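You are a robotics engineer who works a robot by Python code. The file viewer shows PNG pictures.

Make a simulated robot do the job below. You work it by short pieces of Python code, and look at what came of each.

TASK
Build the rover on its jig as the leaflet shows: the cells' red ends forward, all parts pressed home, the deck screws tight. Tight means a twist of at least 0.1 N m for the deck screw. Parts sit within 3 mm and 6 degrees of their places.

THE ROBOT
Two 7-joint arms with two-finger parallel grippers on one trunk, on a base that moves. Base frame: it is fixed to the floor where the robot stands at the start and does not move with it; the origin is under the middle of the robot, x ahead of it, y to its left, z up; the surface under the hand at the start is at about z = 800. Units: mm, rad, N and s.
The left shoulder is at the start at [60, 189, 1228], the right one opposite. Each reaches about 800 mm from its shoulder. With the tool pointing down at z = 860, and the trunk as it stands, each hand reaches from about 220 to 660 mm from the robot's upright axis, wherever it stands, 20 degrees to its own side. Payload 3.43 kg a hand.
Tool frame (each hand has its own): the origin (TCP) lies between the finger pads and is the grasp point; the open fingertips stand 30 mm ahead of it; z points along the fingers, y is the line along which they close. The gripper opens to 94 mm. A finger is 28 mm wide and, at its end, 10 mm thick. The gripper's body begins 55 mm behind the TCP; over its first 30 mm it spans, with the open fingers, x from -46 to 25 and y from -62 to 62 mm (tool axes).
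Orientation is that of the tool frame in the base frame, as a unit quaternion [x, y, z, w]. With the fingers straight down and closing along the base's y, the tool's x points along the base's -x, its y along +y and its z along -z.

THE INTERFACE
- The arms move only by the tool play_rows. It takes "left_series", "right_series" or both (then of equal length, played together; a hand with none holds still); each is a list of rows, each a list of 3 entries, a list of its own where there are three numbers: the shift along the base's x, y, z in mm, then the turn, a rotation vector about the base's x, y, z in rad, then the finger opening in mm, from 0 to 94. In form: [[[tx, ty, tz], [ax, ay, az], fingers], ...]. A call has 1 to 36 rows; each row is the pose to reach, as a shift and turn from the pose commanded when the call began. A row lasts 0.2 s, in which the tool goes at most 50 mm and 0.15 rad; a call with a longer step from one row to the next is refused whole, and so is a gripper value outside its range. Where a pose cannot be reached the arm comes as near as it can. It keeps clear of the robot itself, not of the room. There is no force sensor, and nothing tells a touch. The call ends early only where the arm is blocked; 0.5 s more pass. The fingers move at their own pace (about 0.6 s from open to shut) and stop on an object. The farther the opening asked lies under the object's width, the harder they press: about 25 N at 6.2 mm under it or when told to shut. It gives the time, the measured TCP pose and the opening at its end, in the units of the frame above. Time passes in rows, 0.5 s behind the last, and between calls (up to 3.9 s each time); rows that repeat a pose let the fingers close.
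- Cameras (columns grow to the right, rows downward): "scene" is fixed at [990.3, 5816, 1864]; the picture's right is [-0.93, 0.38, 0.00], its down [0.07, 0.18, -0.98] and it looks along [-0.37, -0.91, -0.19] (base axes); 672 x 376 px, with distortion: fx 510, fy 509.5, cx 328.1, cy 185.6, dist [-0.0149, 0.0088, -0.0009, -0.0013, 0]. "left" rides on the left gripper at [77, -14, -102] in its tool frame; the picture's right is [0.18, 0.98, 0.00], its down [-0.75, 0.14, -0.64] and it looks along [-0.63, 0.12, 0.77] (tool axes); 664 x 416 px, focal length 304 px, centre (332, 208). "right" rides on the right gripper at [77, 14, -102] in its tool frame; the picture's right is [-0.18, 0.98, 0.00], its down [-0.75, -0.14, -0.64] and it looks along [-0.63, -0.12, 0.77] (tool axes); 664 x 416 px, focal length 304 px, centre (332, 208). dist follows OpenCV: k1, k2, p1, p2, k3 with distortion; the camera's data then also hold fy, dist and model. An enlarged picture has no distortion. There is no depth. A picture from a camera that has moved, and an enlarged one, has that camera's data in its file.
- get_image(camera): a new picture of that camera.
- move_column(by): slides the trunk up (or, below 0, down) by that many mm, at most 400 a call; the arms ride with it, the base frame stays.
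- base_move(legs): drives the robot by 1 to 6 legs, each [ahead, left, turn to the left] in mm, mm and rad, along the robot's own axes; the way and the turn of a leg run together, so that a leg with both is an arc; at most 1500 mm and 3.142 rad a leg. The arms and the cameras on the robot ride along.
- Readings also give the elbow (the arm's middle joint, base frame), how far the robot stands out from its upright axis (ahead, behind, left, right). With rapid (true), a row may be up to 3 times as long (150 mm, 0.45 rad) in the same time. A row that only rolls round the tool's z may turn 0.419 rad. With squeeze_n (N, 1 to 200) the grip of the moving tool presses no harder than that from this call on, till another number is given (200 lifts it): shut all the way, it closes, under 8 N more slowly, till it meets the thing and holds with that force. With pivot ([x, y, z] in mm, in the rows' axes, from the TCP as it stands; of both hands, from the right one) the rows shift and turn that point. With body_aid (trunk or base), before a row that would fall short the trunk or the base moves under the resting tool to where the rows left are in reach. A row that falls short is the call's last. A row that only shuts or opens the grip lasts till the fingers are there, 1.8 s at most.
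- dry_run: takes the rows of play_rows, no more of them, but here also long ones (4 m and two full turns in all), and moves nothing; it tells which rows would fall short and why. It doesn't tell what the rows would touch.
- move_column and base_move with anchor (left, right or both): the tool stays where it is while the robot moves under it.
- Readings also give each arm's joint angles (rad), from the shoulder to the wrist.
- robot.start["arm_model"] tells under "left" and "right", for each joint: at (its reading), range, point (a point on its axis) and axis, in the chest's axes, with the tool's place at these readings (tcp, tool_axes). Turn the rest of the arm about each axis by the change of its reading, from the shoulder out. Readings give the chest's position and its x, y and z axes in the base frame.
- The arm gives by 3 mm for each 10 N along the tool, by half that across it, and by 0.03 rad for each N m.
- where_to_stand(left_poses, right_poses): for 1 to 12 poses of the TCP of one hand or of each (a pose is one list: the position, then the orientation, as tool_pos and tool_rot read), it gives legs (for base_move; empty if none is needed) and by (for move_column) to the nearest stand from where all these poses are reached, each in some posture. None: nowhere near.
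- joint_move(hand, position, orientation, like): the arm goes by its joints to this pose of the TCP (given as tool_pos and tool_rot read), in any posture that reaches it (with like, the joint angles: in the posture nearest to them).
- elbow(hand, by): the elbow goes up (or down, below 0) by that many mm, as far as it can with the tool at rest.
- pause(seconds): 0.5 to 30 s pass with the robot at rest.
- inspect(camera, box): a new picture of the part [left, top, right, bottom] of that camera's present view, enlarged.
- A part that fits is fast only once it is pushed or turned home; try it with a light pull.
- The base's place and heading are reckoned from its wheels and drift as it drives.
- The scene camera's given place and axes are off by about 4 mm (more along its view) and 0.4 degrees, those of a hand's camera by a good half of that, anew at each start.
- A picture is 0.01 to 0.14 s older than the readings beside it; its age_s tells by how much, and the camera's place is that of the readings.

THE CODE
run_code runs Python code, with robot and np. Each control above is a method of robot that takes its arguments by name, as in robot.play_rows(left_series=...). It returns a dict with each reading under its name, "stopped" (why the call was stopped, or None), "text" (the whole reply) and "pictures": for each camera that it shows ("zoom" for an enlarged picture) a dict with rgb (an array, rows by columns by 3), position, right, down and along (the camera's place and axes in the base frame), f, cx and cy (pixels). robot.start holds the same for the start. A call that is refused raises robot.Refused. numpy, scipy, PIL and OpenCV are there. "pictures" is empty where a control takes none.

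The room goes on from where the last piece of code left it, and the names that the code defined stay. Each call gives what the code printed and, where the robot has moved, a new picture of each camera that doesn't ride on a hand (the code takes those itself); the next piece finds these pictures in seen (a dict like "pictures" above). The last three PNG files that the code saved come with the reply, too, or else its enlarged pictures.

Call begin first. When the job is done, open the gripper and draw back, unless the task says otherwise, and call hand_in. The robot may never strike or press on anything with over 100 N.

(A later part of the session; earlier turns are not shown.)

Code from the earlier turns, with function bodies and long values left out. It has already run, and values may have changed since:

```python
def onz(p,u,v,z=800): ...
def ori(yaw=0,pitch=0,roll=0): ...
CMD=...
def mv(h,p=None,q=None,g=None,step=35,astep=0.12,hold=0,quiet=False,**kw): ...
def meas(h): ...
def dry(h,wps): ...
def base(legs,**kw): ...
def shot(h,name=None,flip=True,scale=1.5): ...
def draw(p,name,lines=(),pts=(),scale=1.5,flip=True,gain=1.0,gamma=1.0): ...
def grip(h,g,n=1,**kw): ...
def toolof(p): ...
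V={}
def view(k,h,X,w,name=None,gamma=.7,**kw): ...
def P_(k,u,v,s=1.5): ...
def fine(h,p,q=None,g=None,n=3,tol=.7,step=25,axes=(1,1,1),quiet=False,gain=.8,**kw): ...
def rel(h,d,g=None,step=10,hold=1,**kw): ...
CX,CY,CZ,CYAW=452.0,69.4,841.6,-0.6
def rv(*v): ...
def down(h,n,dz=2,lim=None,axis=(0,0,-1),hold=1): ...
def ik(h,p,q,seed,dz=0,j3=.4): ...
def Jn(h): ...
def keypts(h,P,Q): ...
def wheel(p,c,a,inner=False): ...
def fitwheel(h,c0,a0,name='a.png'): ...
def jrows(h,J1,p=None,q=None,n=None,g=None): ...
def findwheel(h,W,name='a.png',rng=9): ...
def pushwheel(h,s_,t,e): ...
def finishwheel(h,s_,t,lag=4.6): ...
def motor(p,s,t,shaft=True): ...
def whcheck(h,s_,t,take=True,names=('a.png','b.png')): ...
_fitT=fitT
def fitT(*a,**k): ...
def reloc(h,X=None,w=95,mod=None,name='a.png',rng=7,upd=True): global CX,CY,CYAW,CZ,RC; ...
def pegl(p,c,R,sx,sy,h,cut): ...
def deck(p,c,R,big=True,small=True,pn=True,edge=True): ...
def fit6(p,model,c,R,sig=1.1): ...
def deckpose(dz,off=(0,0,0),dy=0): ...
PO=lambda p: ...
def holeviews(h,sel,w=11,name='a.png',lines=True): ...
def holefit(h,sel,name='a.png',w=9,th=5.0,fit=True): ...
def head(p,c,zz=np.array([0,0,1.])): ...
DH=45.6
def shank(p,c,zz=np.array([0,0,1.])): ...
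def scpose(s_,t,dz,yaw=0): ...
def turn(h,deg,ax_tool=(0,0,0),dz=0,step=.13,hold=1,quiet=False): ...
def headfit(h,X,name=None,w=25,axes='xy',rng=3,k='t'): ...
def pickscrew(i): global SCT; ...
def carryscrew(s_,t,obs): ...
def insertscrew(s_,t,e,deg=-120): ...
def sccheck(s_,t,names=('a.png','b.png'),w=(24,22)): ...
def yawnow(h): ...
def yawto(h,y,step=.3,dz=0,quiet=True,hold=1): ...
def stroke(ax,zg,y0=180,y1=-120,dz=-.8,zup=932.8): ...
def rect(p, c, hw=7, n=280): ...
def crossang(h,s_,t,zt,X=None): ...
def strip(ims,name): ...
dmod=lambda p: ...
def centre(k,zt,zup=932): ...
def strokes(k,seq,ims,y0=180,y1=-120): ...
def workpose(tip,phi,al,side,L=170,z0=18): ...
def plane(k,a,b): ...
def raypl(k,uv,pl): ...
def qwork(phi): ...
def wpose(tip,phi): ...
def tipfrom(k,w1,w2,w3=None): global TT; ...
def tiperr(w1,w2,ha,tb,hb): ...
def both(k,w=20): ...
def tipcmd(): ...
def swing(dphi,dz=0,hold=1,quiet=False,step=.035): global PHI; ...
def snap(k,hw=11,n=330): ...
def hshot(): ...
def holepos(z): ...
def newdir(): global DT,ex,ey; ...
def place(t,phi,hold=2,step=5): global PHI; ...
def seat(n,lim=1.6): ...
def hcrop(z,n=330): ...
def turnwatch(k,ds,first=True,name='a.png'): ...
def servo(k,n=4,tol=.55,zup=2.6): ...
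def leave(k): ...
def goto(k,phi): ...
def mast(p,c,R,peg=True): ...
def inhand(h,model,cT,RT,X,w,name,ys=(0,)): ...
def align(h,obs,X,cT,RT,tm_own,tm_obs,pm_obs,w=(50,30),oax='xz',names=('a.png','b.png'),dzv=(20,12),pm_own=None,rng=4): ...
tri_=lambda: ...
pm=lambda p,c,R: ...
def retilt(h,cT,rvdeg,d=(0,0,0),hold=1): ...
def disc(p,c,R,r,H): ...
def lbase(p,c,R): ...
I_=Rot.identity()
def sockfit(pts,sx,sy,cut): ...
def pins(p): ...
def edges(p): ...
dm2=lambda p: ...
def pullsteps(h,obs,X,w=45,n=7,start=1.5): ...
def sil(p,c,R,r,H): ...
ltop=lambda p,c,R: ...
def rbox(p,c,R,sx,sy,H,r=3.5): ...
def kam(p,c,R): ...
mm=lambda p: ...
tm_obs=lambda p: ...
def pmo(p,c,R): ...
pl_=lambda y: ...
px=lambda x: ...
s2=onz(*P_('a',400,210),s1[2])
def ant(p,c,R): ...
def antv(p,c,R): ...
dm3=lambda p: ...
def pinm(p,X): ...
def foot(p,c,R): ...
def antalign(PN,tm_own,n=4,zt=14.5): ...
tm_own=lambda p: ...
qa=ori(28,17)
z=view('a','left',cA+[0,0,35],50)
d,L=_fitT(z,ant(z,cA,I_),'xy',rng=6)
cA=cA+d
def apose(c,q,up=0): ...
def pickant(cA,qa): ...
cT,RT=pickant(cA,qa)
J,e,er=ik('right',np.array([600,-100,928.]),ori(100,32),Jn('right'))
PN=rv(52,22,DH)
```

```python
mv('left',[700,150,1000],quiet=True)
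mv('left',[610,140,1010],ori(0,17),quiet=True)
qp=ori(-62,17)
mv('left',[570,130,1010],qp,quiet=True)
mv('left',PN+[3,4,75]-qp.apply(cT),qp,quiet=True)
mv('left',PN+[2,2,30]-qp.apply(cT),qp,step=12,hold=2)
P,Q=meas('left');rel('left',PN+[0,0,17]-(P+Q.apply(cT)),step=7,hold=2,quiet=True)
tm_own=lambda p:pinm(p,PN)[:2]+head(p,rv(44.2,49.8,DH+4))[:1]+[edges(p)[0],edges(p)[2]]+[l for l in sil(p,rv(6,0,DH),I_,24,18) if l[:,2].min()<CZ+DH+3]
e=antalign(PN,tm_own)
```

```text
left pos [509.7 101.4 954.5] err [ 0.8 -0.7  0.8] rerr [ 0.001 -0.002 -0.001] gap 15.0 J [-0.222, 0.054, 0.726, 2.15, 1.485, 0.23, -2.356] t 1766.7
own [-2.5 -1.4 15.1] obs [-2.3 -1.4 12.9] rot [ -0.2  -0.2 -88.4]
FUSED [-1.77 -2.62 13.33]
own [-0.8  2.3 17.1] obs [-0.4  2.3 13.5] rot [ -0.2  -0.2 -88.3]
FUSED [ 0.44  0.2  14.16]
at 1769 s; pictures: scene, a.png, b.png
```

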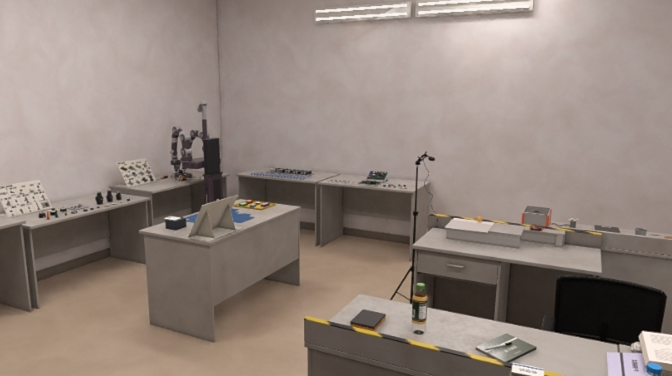

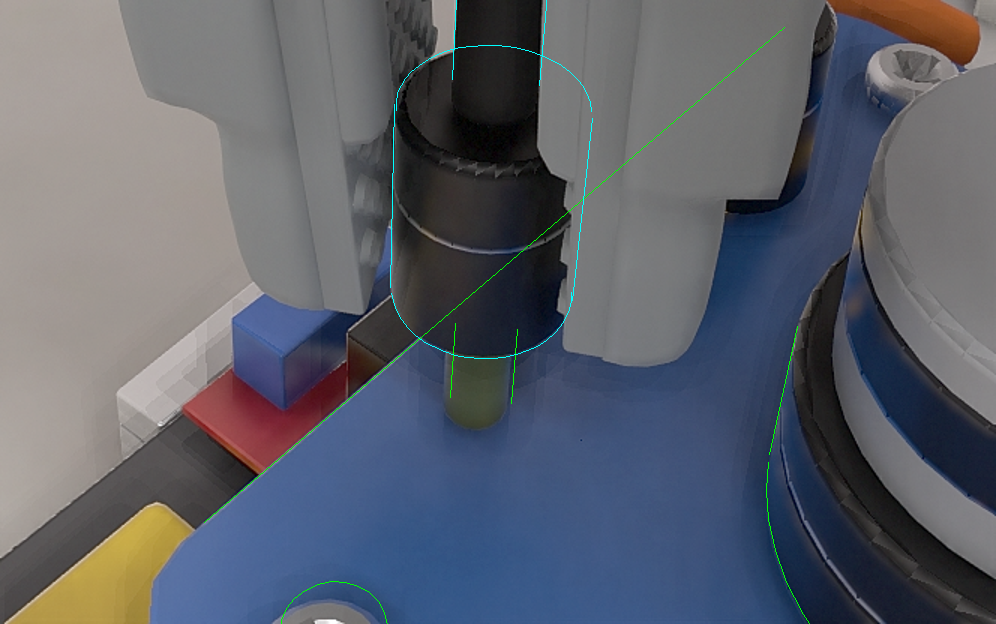

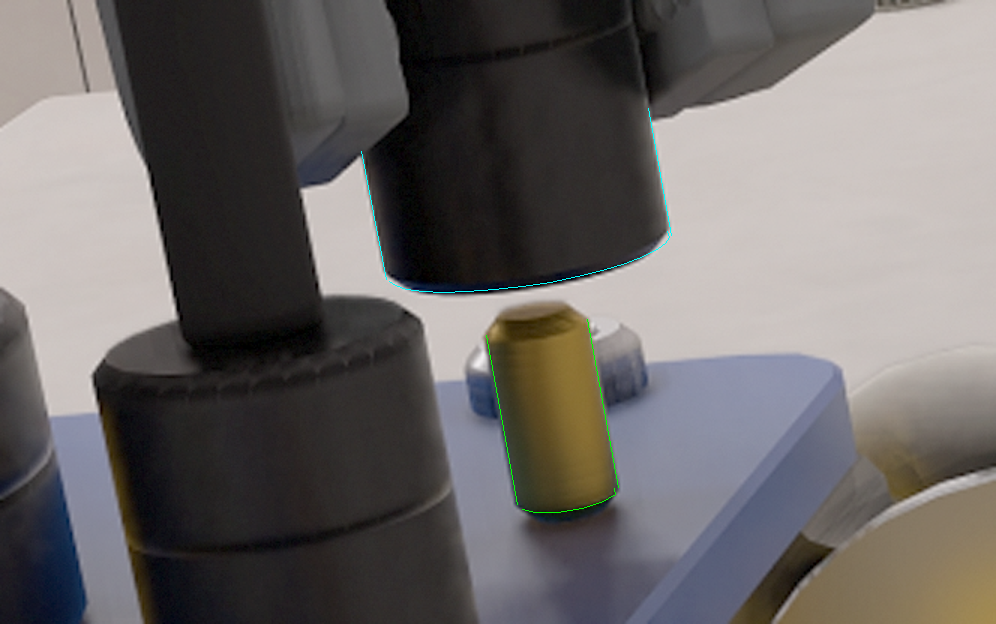

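```python
rel('left',[.1,.3,0],hold=1,quiet=True)
down('left',13,1.8,lim=4.6)
zb=view('b','right',PN+[0,0,10],28,'b.png')
z0=pullsteps('left','right',PN+[0,0,8],w=40,n=3)
```

```text
cmd [507.5 103.1 939. ] at [508.4 103.5 939.3] err [0.9 0.4 0.3] lag 0.3 rerr [ 0.001 -0.002  0.   ] gap 15.0
 cmd [507.5 103.1 937.2] at [507.8 103.5 936.5] err [ 0.3  0.4 -0.7] lag -0.7 rerr [-0.001 -0.001  0.   ] gap 15.0
 cmd [507.5 103.1 935.4] at [507.3 103.  935.1] err [-0.2 -0.1 -0.3] lag -0.3 rerr [ 0.001 -0.002  0.   ] gap 15.0
 cmd [507.5 103.1 933.6] at [507.  101.7 931.3] err [-0.5 -1.4 -2.3] lag -2.3 rerr [-0.001 -0.001  0.   ] gap 15.0
 cmd [507.5 103.1 931.8] at [507.1 101.6 930.8] err [-0.4 -1.6 -1. ] lag -1.0 rerr [-0.001 -0.001  0.   ] gap 15.0
 cmd [507.5 103.1 930. ] at [507.1 103.6 930.4] err [-0.4  0.5  0.4] lag 0.4 rerr [-0.001 -0.001  0.   ] gap 15.0
 cmd [507.5 103.1 928.2] at [506.8 103.5 928.3] err [-0.7  0.3  0.1] lag 0.1 rerr [-0.001 -0.001  0.   ] gap 15.0
 cmd [507.5 103.1 926.4] at [506.2 101.4 925.2] err [-1.3 -1.7 -1.2] lag -1.2 rerr [ 0.001 -0.002  0.   ] gap 15.0
 cmd [507.5 103.1 924.6] at [506.  101.6 925.2] err [-1.5 -1.5  0.6] lag 0.6 rerr [ 0.001 -0.004 -0.001] gap 15.0
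 cmd [507.5 103.1 922.8] at [506.  101.6 925.2] err [-1.5 -1.5  2.4] lag 2.4 rerr [ 0.    -0.006 -0.003] gap 15.0
 cmd [507.5 103.1 921. ] at [505.9 101.7 925.2] err [-1.6 -1.4  4.2] lag 4.2 rerr [-0.003 -0.004 -0.004] gap 15.0
 cmd [507.5 103.1 919.2] at [507.5 101.6 924.5] err [ 0.  -1.5  5.3] lag 5.3 rerr [-0.006 -0.005 -0.003] gap 15.1
 pull -0.5 moved 0.1
 pull 0.5 moved 0.2
 pull 1.5 moved 0.2
at 1778 s; pictures: scene, b.png, a.png
```

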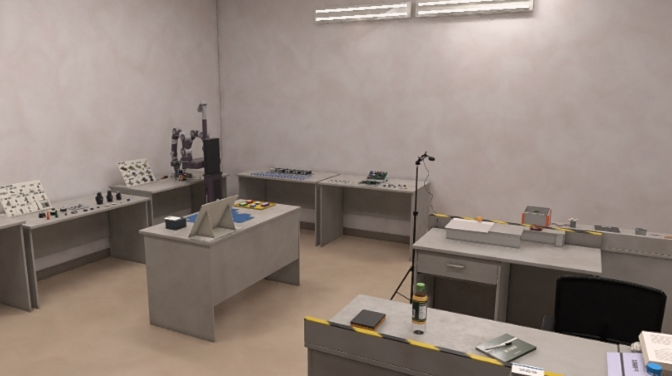

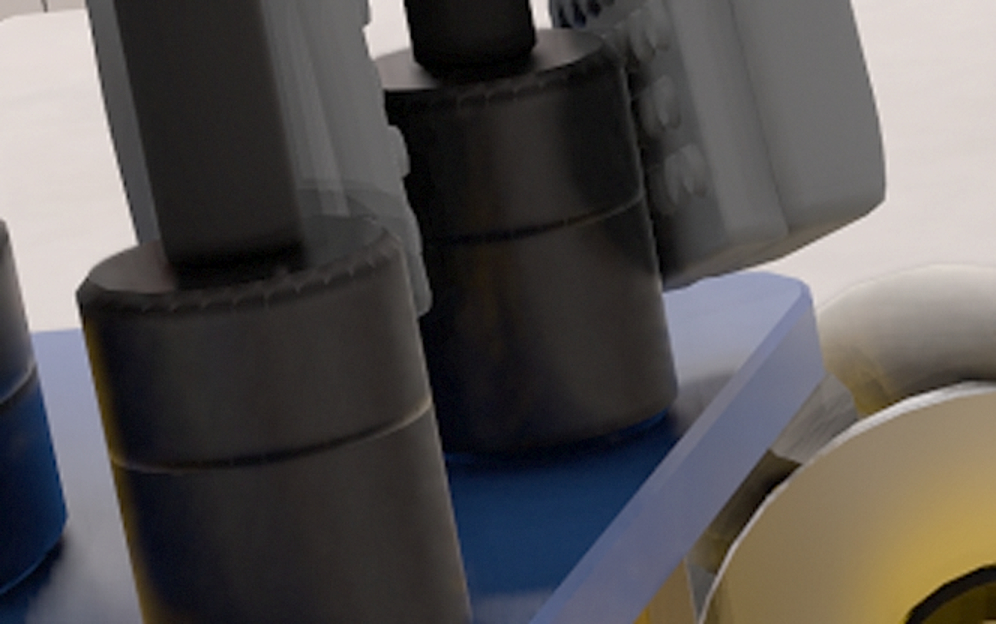

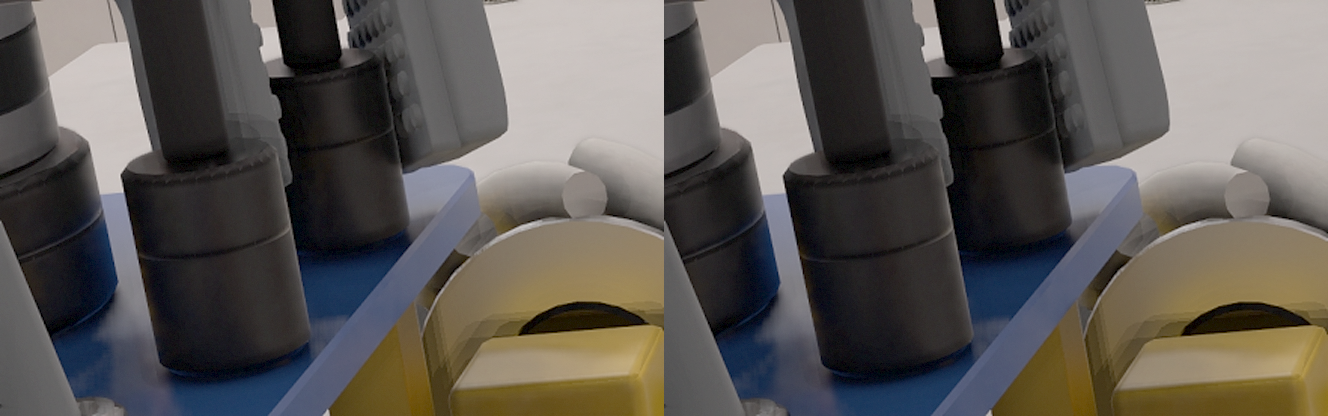

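```python
print(CMD['left'], meas('left') if callable(meas) else None, z0)
rel('left',[0,0,z0-5-CMD['left'][0][2]],step=3,hold=2)
rel('left',[0,0,4.5],step=3,hold=1)
grip('left',23,3)
rel('left',[0,0,22],step=6,hold=0)
grip('left',30,1)
rel('left',[-3,6,65],step=10)
print(CMD['left'])
shot('left','a2done')
```

```text
[array([507.508, 103.146, 926.   ]), Rotation.from_matrix(array([[-0.449,  0.883,  0.137],
                            [ 0.844,  0.469, -0.258],
                            [-0.292,  0.   , -0.956]])), 0] (array([507.463, 101.668, 924.7  ]), Rotation.from_matrix(array([[-0.447,  0.884,  0.138],
                            [ 0.845,  0.468, -0.259],
                            [-0.294,  0.001, -0.956]]))) 924.5
left pos [507.5 101.7 924.6] err [-0.  -1.5  5.1] rerr [ 0.    -0.008 -0.001] gap 15.0 J [-0.218, -0.016, 0.993, 1.972, 1.583, 0.232, -2.459] t 1779.2
left pos [507.5 101.7 924.6] err [-0.  -1.5  0.6] rerr [ 0.001 -0.004 -0.001] gap 15.0 J [-0.22, -0.014, 0.986, 1.977, 1.578, 0.23, -2.452] t 1779.9
left pos [507.5 101.8 925. ] err [-0.1 -1.3  1. ] rerr [ 0.007  0.001 -0.004] gap 23.1 J [-0.229, 0.003, 0.974, 1.976, 1.573, 0.222, -2.442] t 1780.9
left pos [509.  101.5 946.5] err [ 1.5 -1.7  0.5] rerr [ 0.007  0.001 -0.004] gap 23.1 J [-0.227, 0.033, 0.799, 2.1, 1.484, 0.222, -2.349] t 1782.0
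left pos [507.7 101.  946.8] err [ 0.2 -2.1  0.8] rerr [ 0.003 -0.    -0.004] gap 29.9 J [-0.223, 0.028, 0.806, 2.1, 1.484, 0.227, -2.354] t 1782.6
left pos [ 505.2  109.  1012. ] err [ 0.7 -0.1  1. ] rerr [ 0.003 -0.    -0.004] gap 29.9 J [-0.201, 0.147, 0.223, 2.449, 1.04, 0.269, -1.922] t 1784.4
[array([ 504.508,  109.146, 1011.   ]), Rotation.from_matrix(array([[-0.449,  0.883,  0.137],
                            [ 0.844,  0.469, -0.258],
                            [-0.292,  0.   , -0.956]])), 30]
Traceback (most recent call last):
  File "code245", line 9, in <module>
    shot('left','a2done')
    ~~~~^^^^^^^^^^^^^^^^^
  File "code24", line 5, in shot
    p=_shot(h,name,flip,scale);q=corr(p,CC[h]);q['raw']={k:p[k] for k in('position','right','down','along')};q['gap']=ST['r'][h+'_finger_gap'];return q
  File "code14", line 33, in shot
    I.save(name)
    ~~~~~~^^^^^^
ValueError: unknown file extension:
at 1784 s; pictures: scene
```

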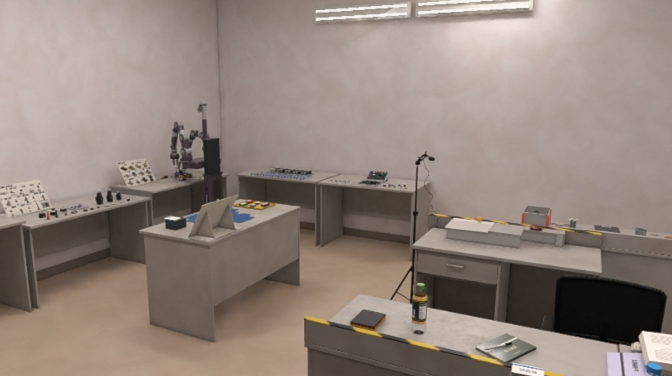

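```python
a=shot('left','a2done.png'); b=shot('right','r_now.png'); print(CMD['right'])
```

```text
[array([ 600., -100.,  928.]), Rotation.from_matrix(array([[ 0.147, -0.985, -0.092],
                            [-0.835, -0.174,  0.522],
                            [-0.53 , -0.   , -0.848]])), 94]
at 1784 s; pictures: a2done.png, r_now.png
```

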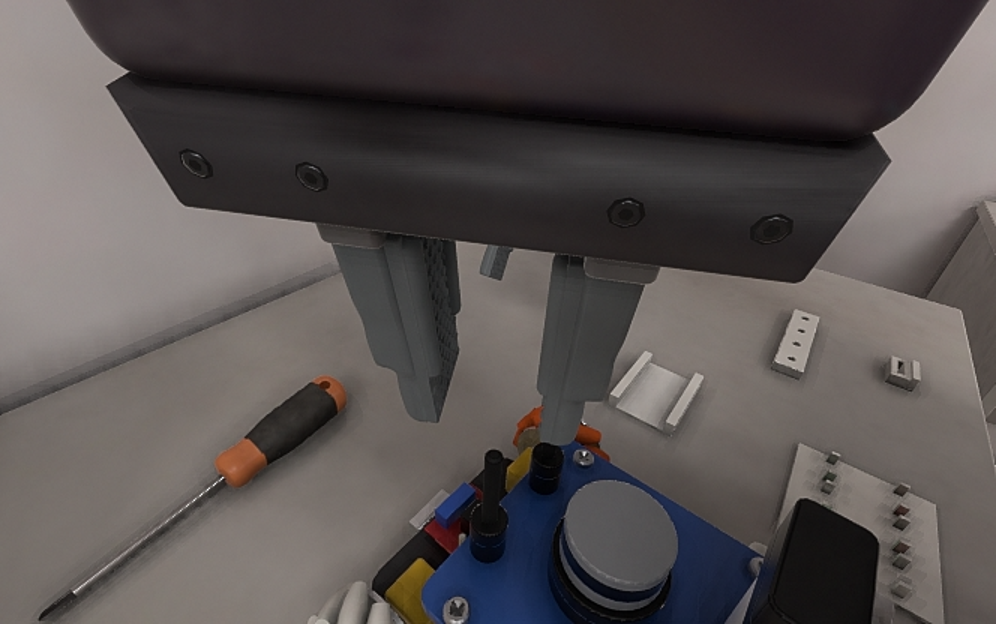

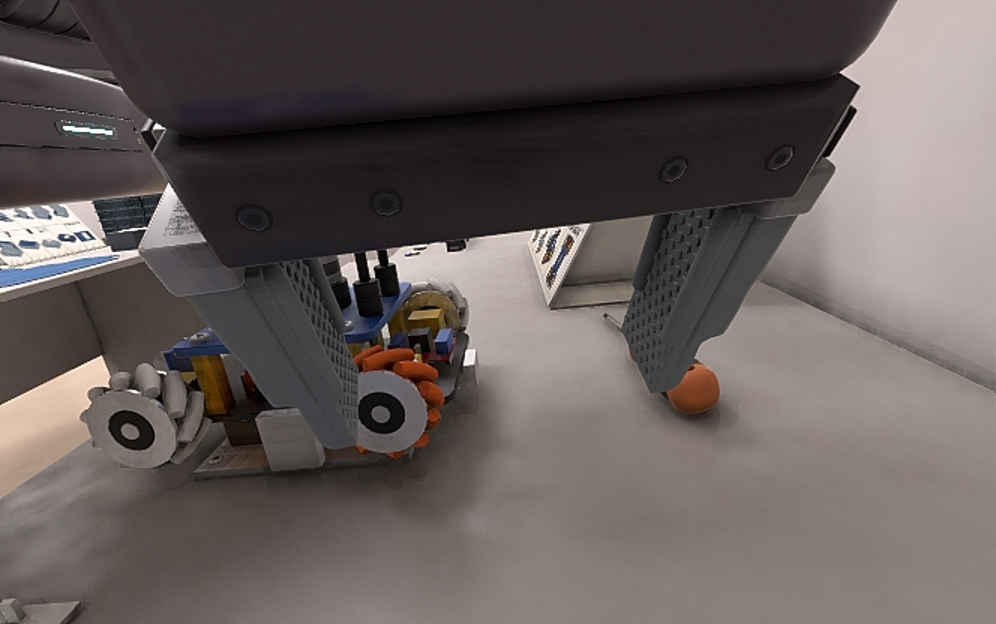

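```python
rel('left',[0,0,20],step=15)
mv('left',[500,250,1035],ori(-45,20),94,step=25)
mv('right',[630,-100,1020],ori(100,32),94,step=25)
a=shot('left','l_fin1.png'); b=shot('right','r_fin1.png')
```

```text
left pos [ 507.1  109.5 1030.1] err [ 2.5  0.4 -0.9] rerr [ 0.003 -0.    -0.004] gap 29.9 J [-0.195, 0.154, 0.087, 2.506, 0.838, 0.314, -1.714] t 1785.3
left pos [ 501.2  250.3 1035.1] err [1.2 0.3 0.1] rerr [-0.004  0.001 -0.006] gap 93.7 J [0.426, 0.075, 0.168, 2.477, 0.845, 0.45, -2.021] t 1787.0
right pos [ 629.1 -100.3 1018.3] err [-0.9 -0.3 -1.7] rerr [-0.001 -0.001 -0.002] gap 94.2 J [0.11, 0.269, 0.651, 1.534, 0.679, 0.962, -2.295] t 1788.3
at 1788 s; pictures: scene, l_fin1.png, r_fin1.png
```

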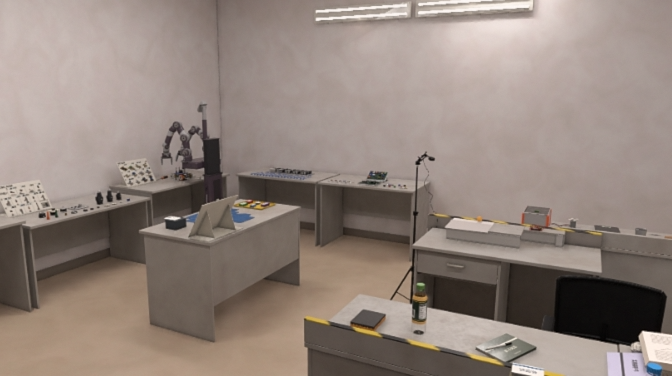

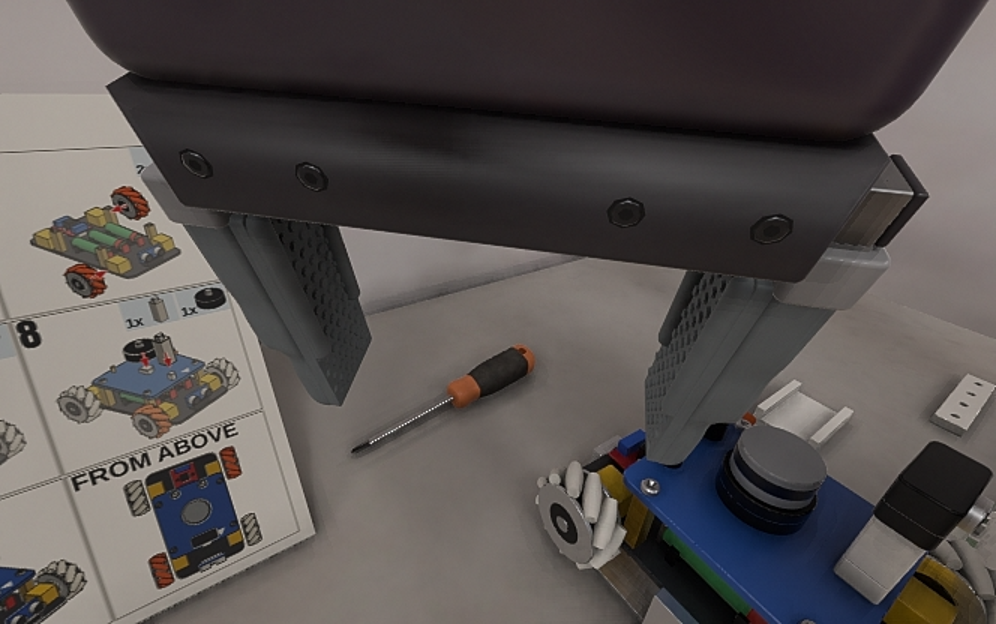

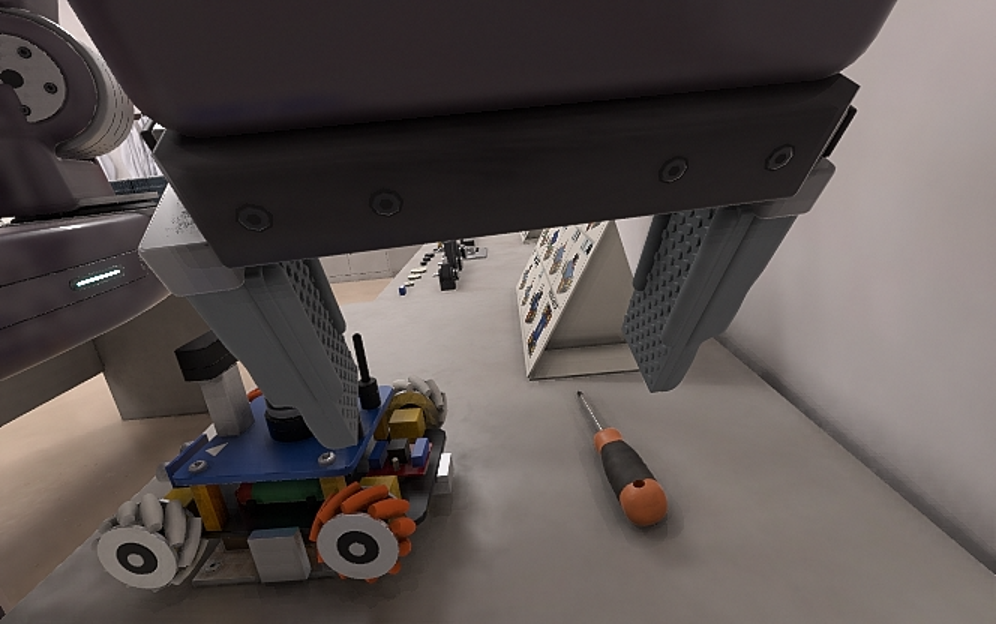

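```python
import inspect as _i
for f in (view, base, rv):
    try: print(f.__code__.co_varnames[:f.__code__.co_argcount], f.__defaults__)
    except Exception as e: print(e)
mv('right',[600,-95,1010],ori(105,32),94,step=25)
b=shot('right','r_fin2.png')
view('fin_a','right',rv(-50,0,60),60,'fin_a.png')
```

```text
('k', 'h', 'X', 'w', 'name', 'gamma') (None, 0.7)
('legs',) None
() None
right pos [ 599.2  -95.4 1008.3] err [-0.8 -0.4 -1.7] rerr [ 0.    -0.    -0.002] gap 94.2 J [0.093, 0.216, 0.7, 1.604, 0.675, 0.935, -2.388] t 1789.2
at 1789 s; pictures: scene, r_fin2.png, fin_a.png
```

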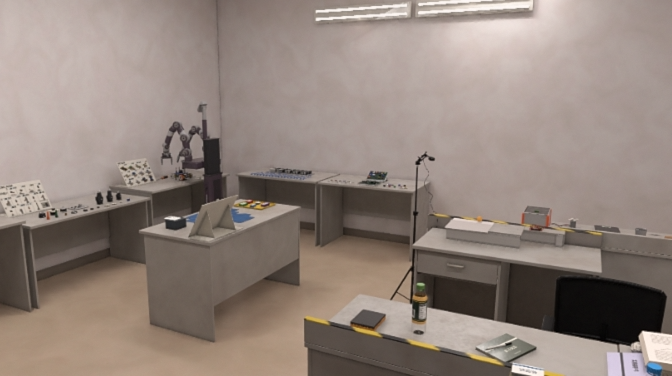

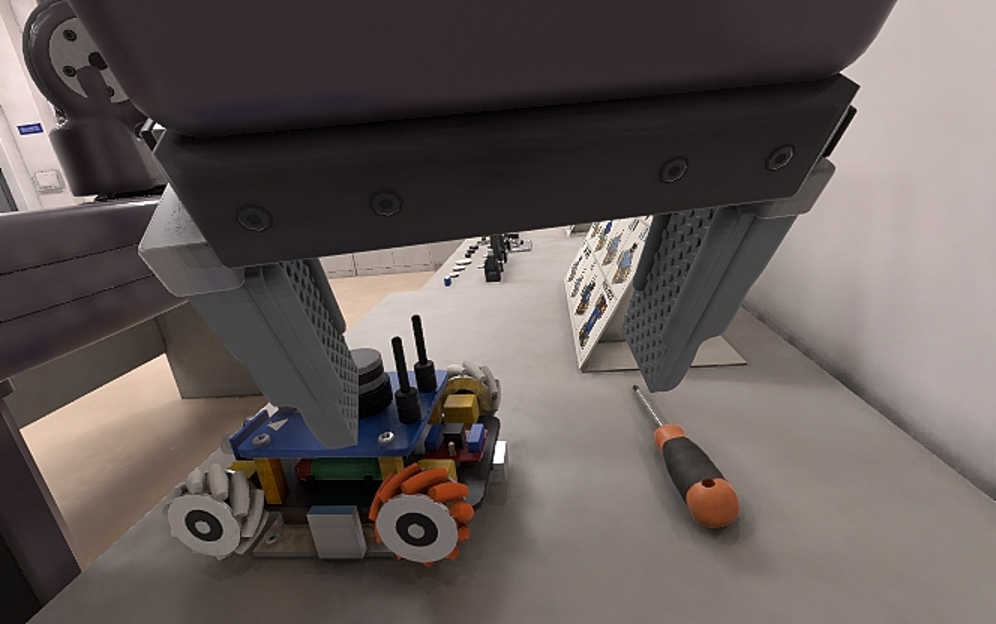

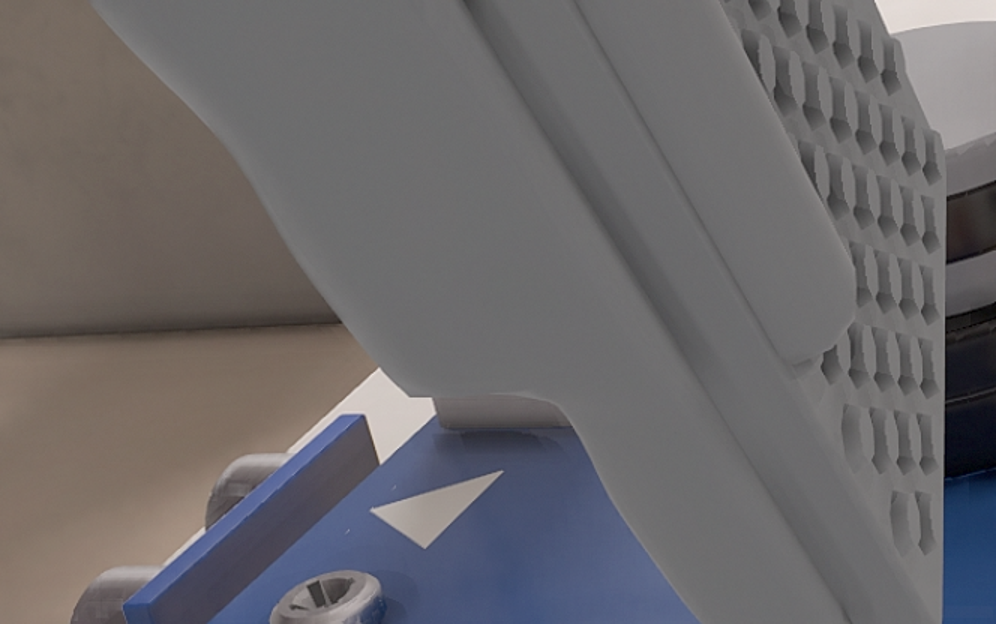

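```python
view('fin_b','right',rv(48,0,65),55,'fin_b.png')
view('fin_c','right',rv(20,-10,30),110,'fin_c.png')
```

```text
at 1789 s; pictures: fin_b.png, fin_c.png
```

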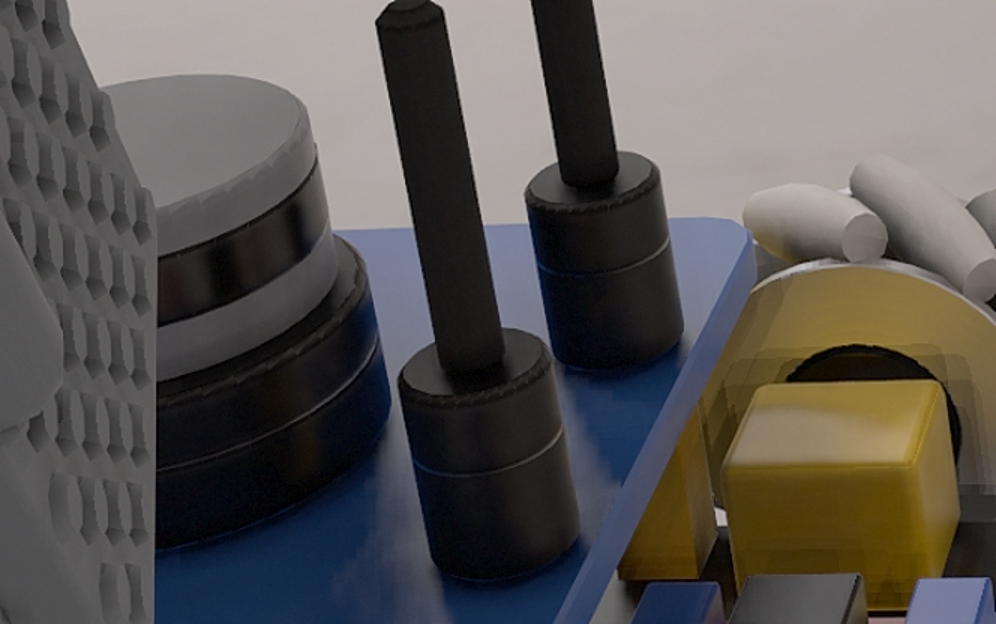

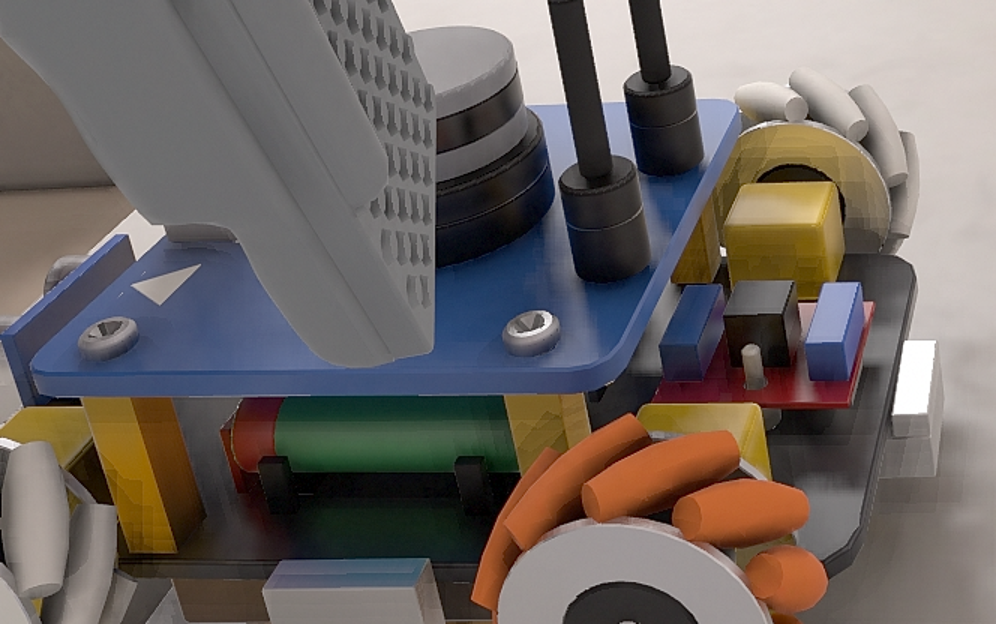

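```python
mv('right',[600,-130,1040],ori(70,25),94,step=25)
base([[-190,0,0]])
print(CMD['left'][0],CMD['right'][0])
a=shot('left','l_fin3.png'); b=shot('right','r_fin3.png')
```

```text
right pos [ 599.9 -129.2 1041.3] err [-0.1  0.8  1.3] rerr [-0.     0.002  0.   ] gap 94.2 J [0.138, -0.019, 0.681, 1.836, 0.721, 0.668, -1.908] t 1790.9
None [] W pos [2.022 1.682 0.   ] head 1.6893481378117436 [465.0, 251.0, 335.0, 292.0]
[ 309.843  242.46  1033.9  ] [ 409.589 -135.124 1039.4  ]
at 1793 s; pictures: scene, l_fin3.png, r_fin3.png
```

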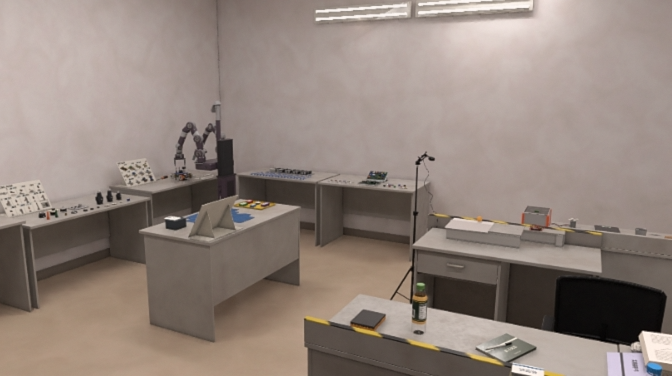

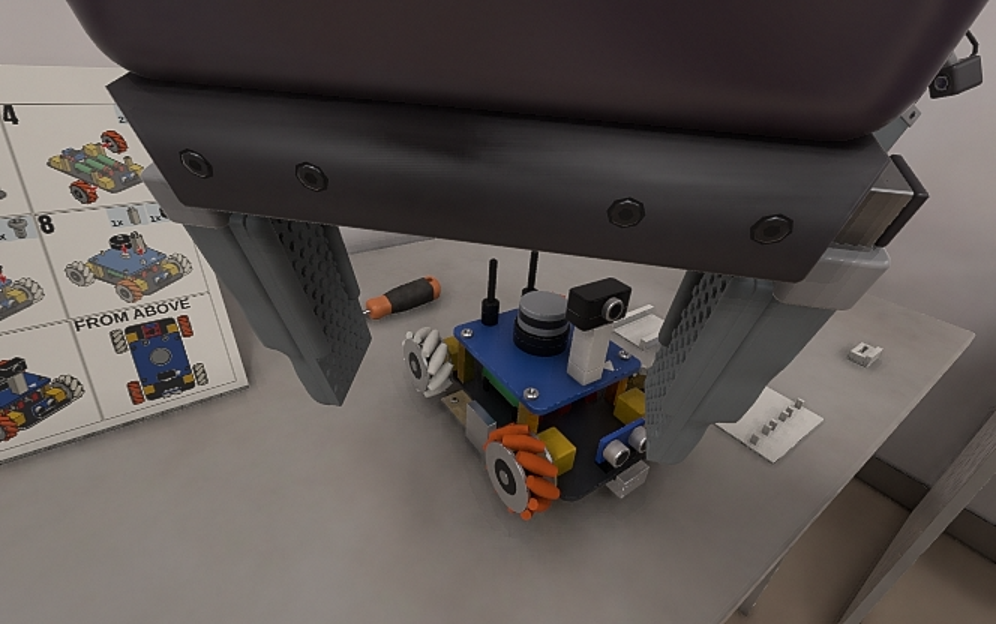

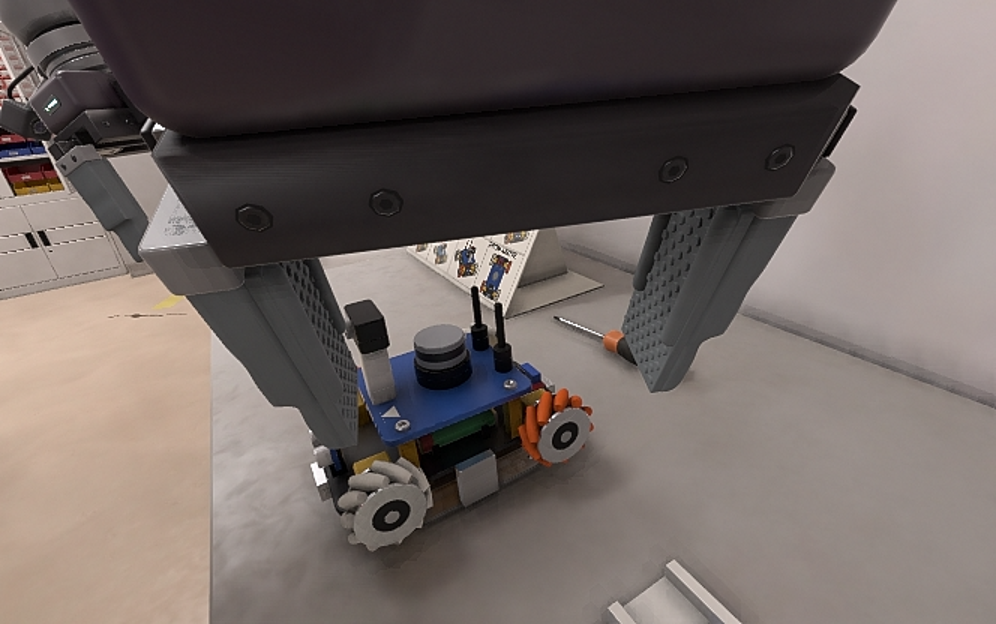

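```python
view('fin_d','left',rv(-10,0,45),150,'fin_d.png')
view('fin_e','right',rv(0,0,45),150,'fin_e.png')
mv('left',[400,420,1040],ori(0,50),94,step=25)
a=shot('left','l_fin4.png')
```

```text
left pos [ 399.2  419.1 1041.6] err [-0.8 -0.9  1.6] rerr [-0.001  0.003 -0.002] gap 93.7 J [0.852, 0.101, 0.63, 1.986, 1.861, 0.665, -2.599] t 1795.6
at 1796 s; pictures: scene, fin_d.png, fin_e.png, l_fin4.png
```

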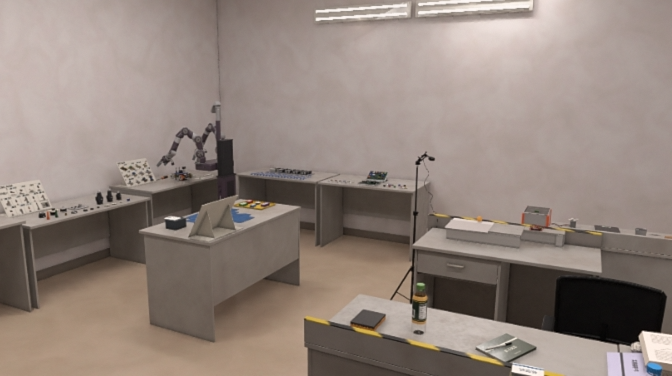

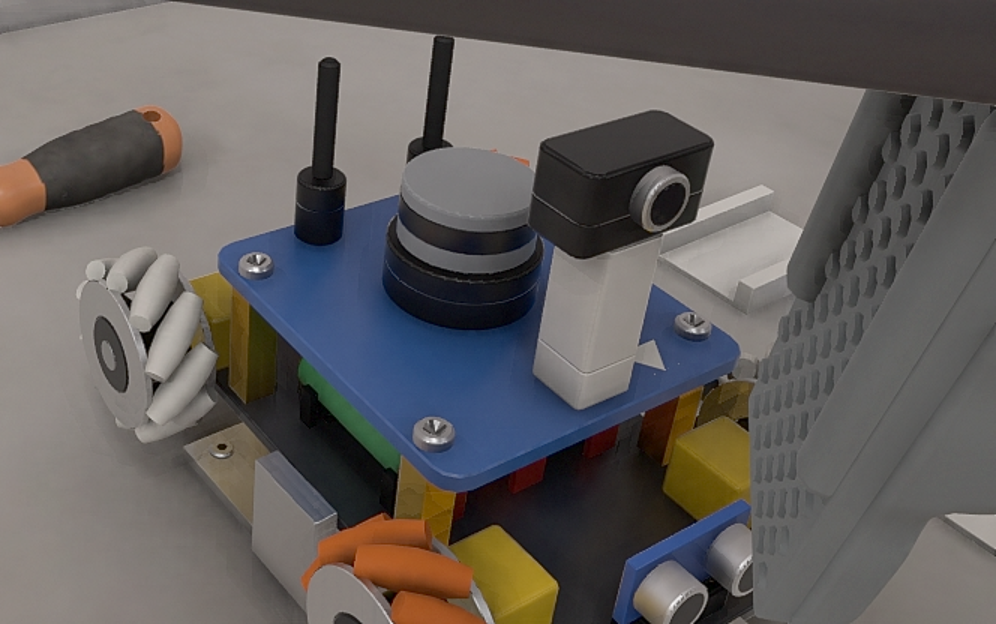

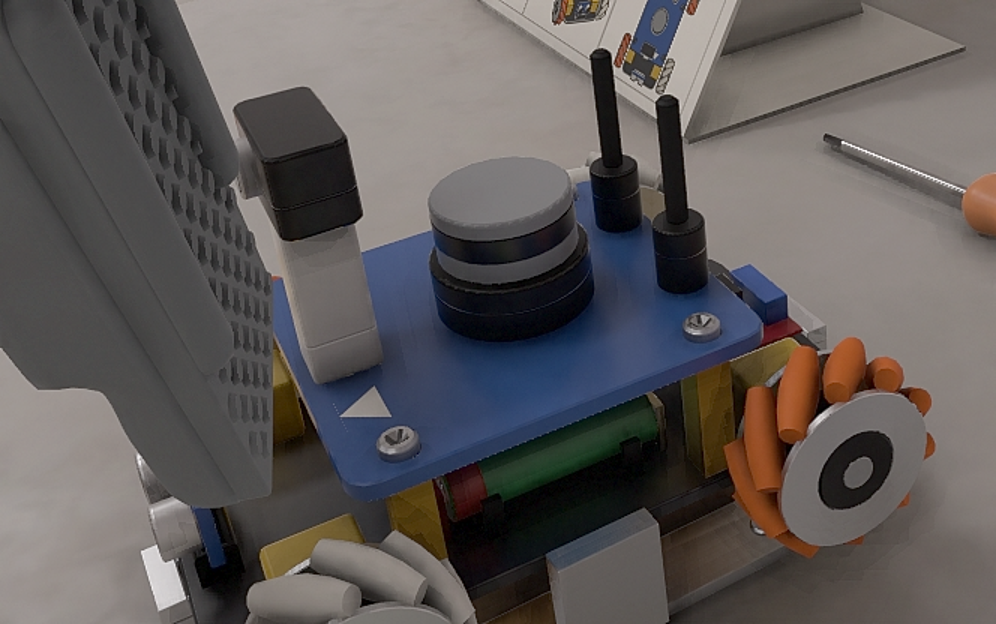

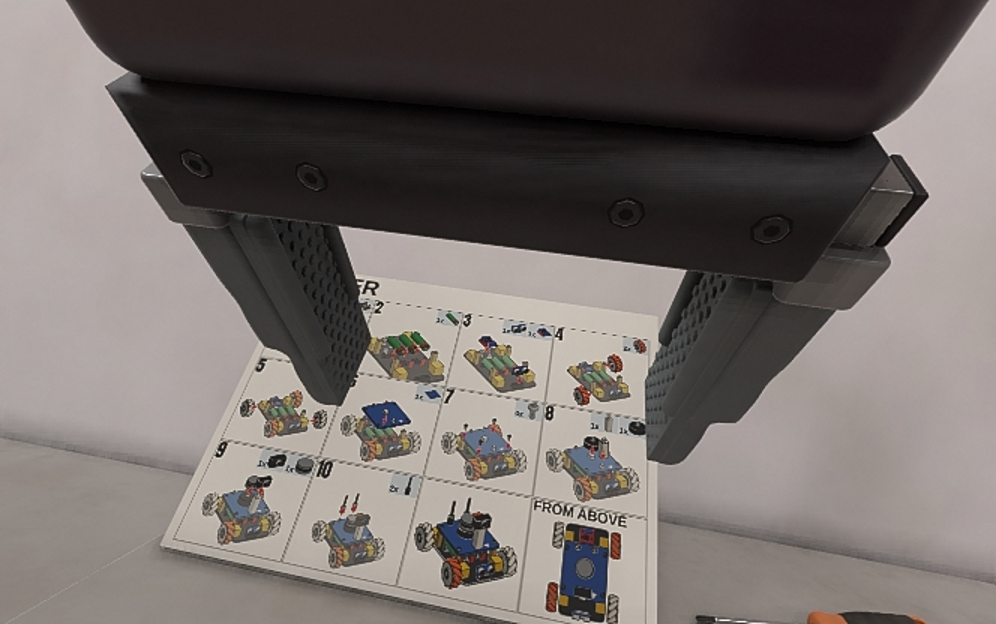

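```python
from PIL import Image
r=robot.inspect(camera='left',box=[664-445,416-416,664-265,416-304])
im=r['pictures']['zoom']['rgb']
Image.fromarray(im[::-1,::-1].copy()).resize((1100,int(1100*im.shape[0]/im.shape[1]))).save('leaf_fin.png')
```

```text
at 1796 s; pictures: leaf_fin.png
```

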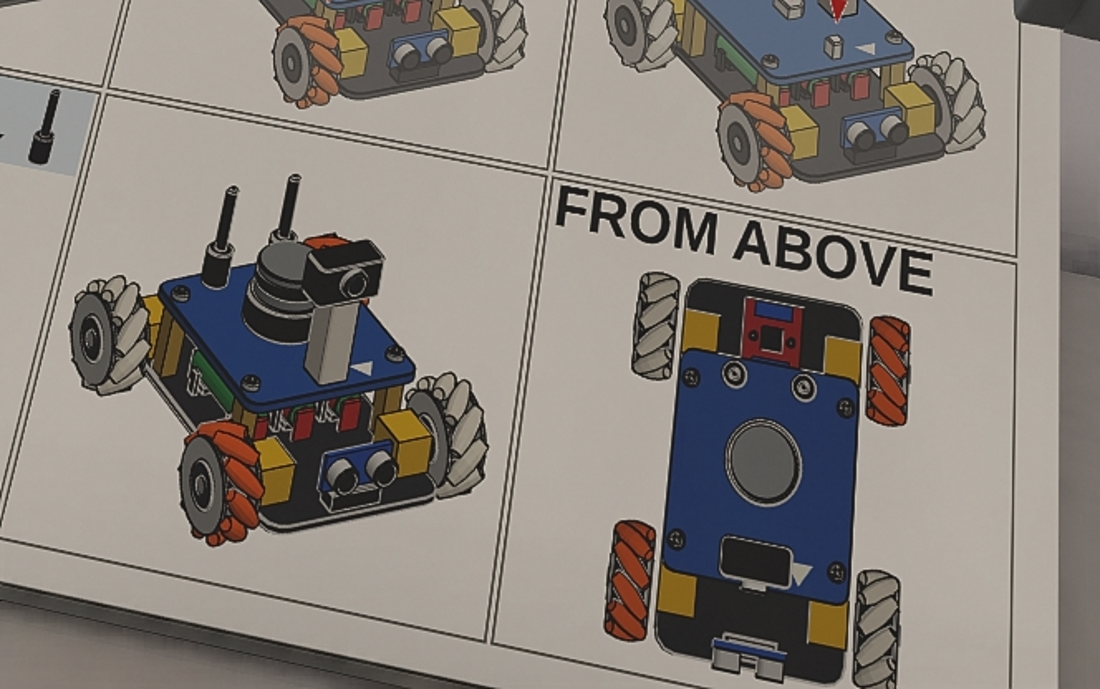

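Request:
hand_in()

```text
Handed in.
```

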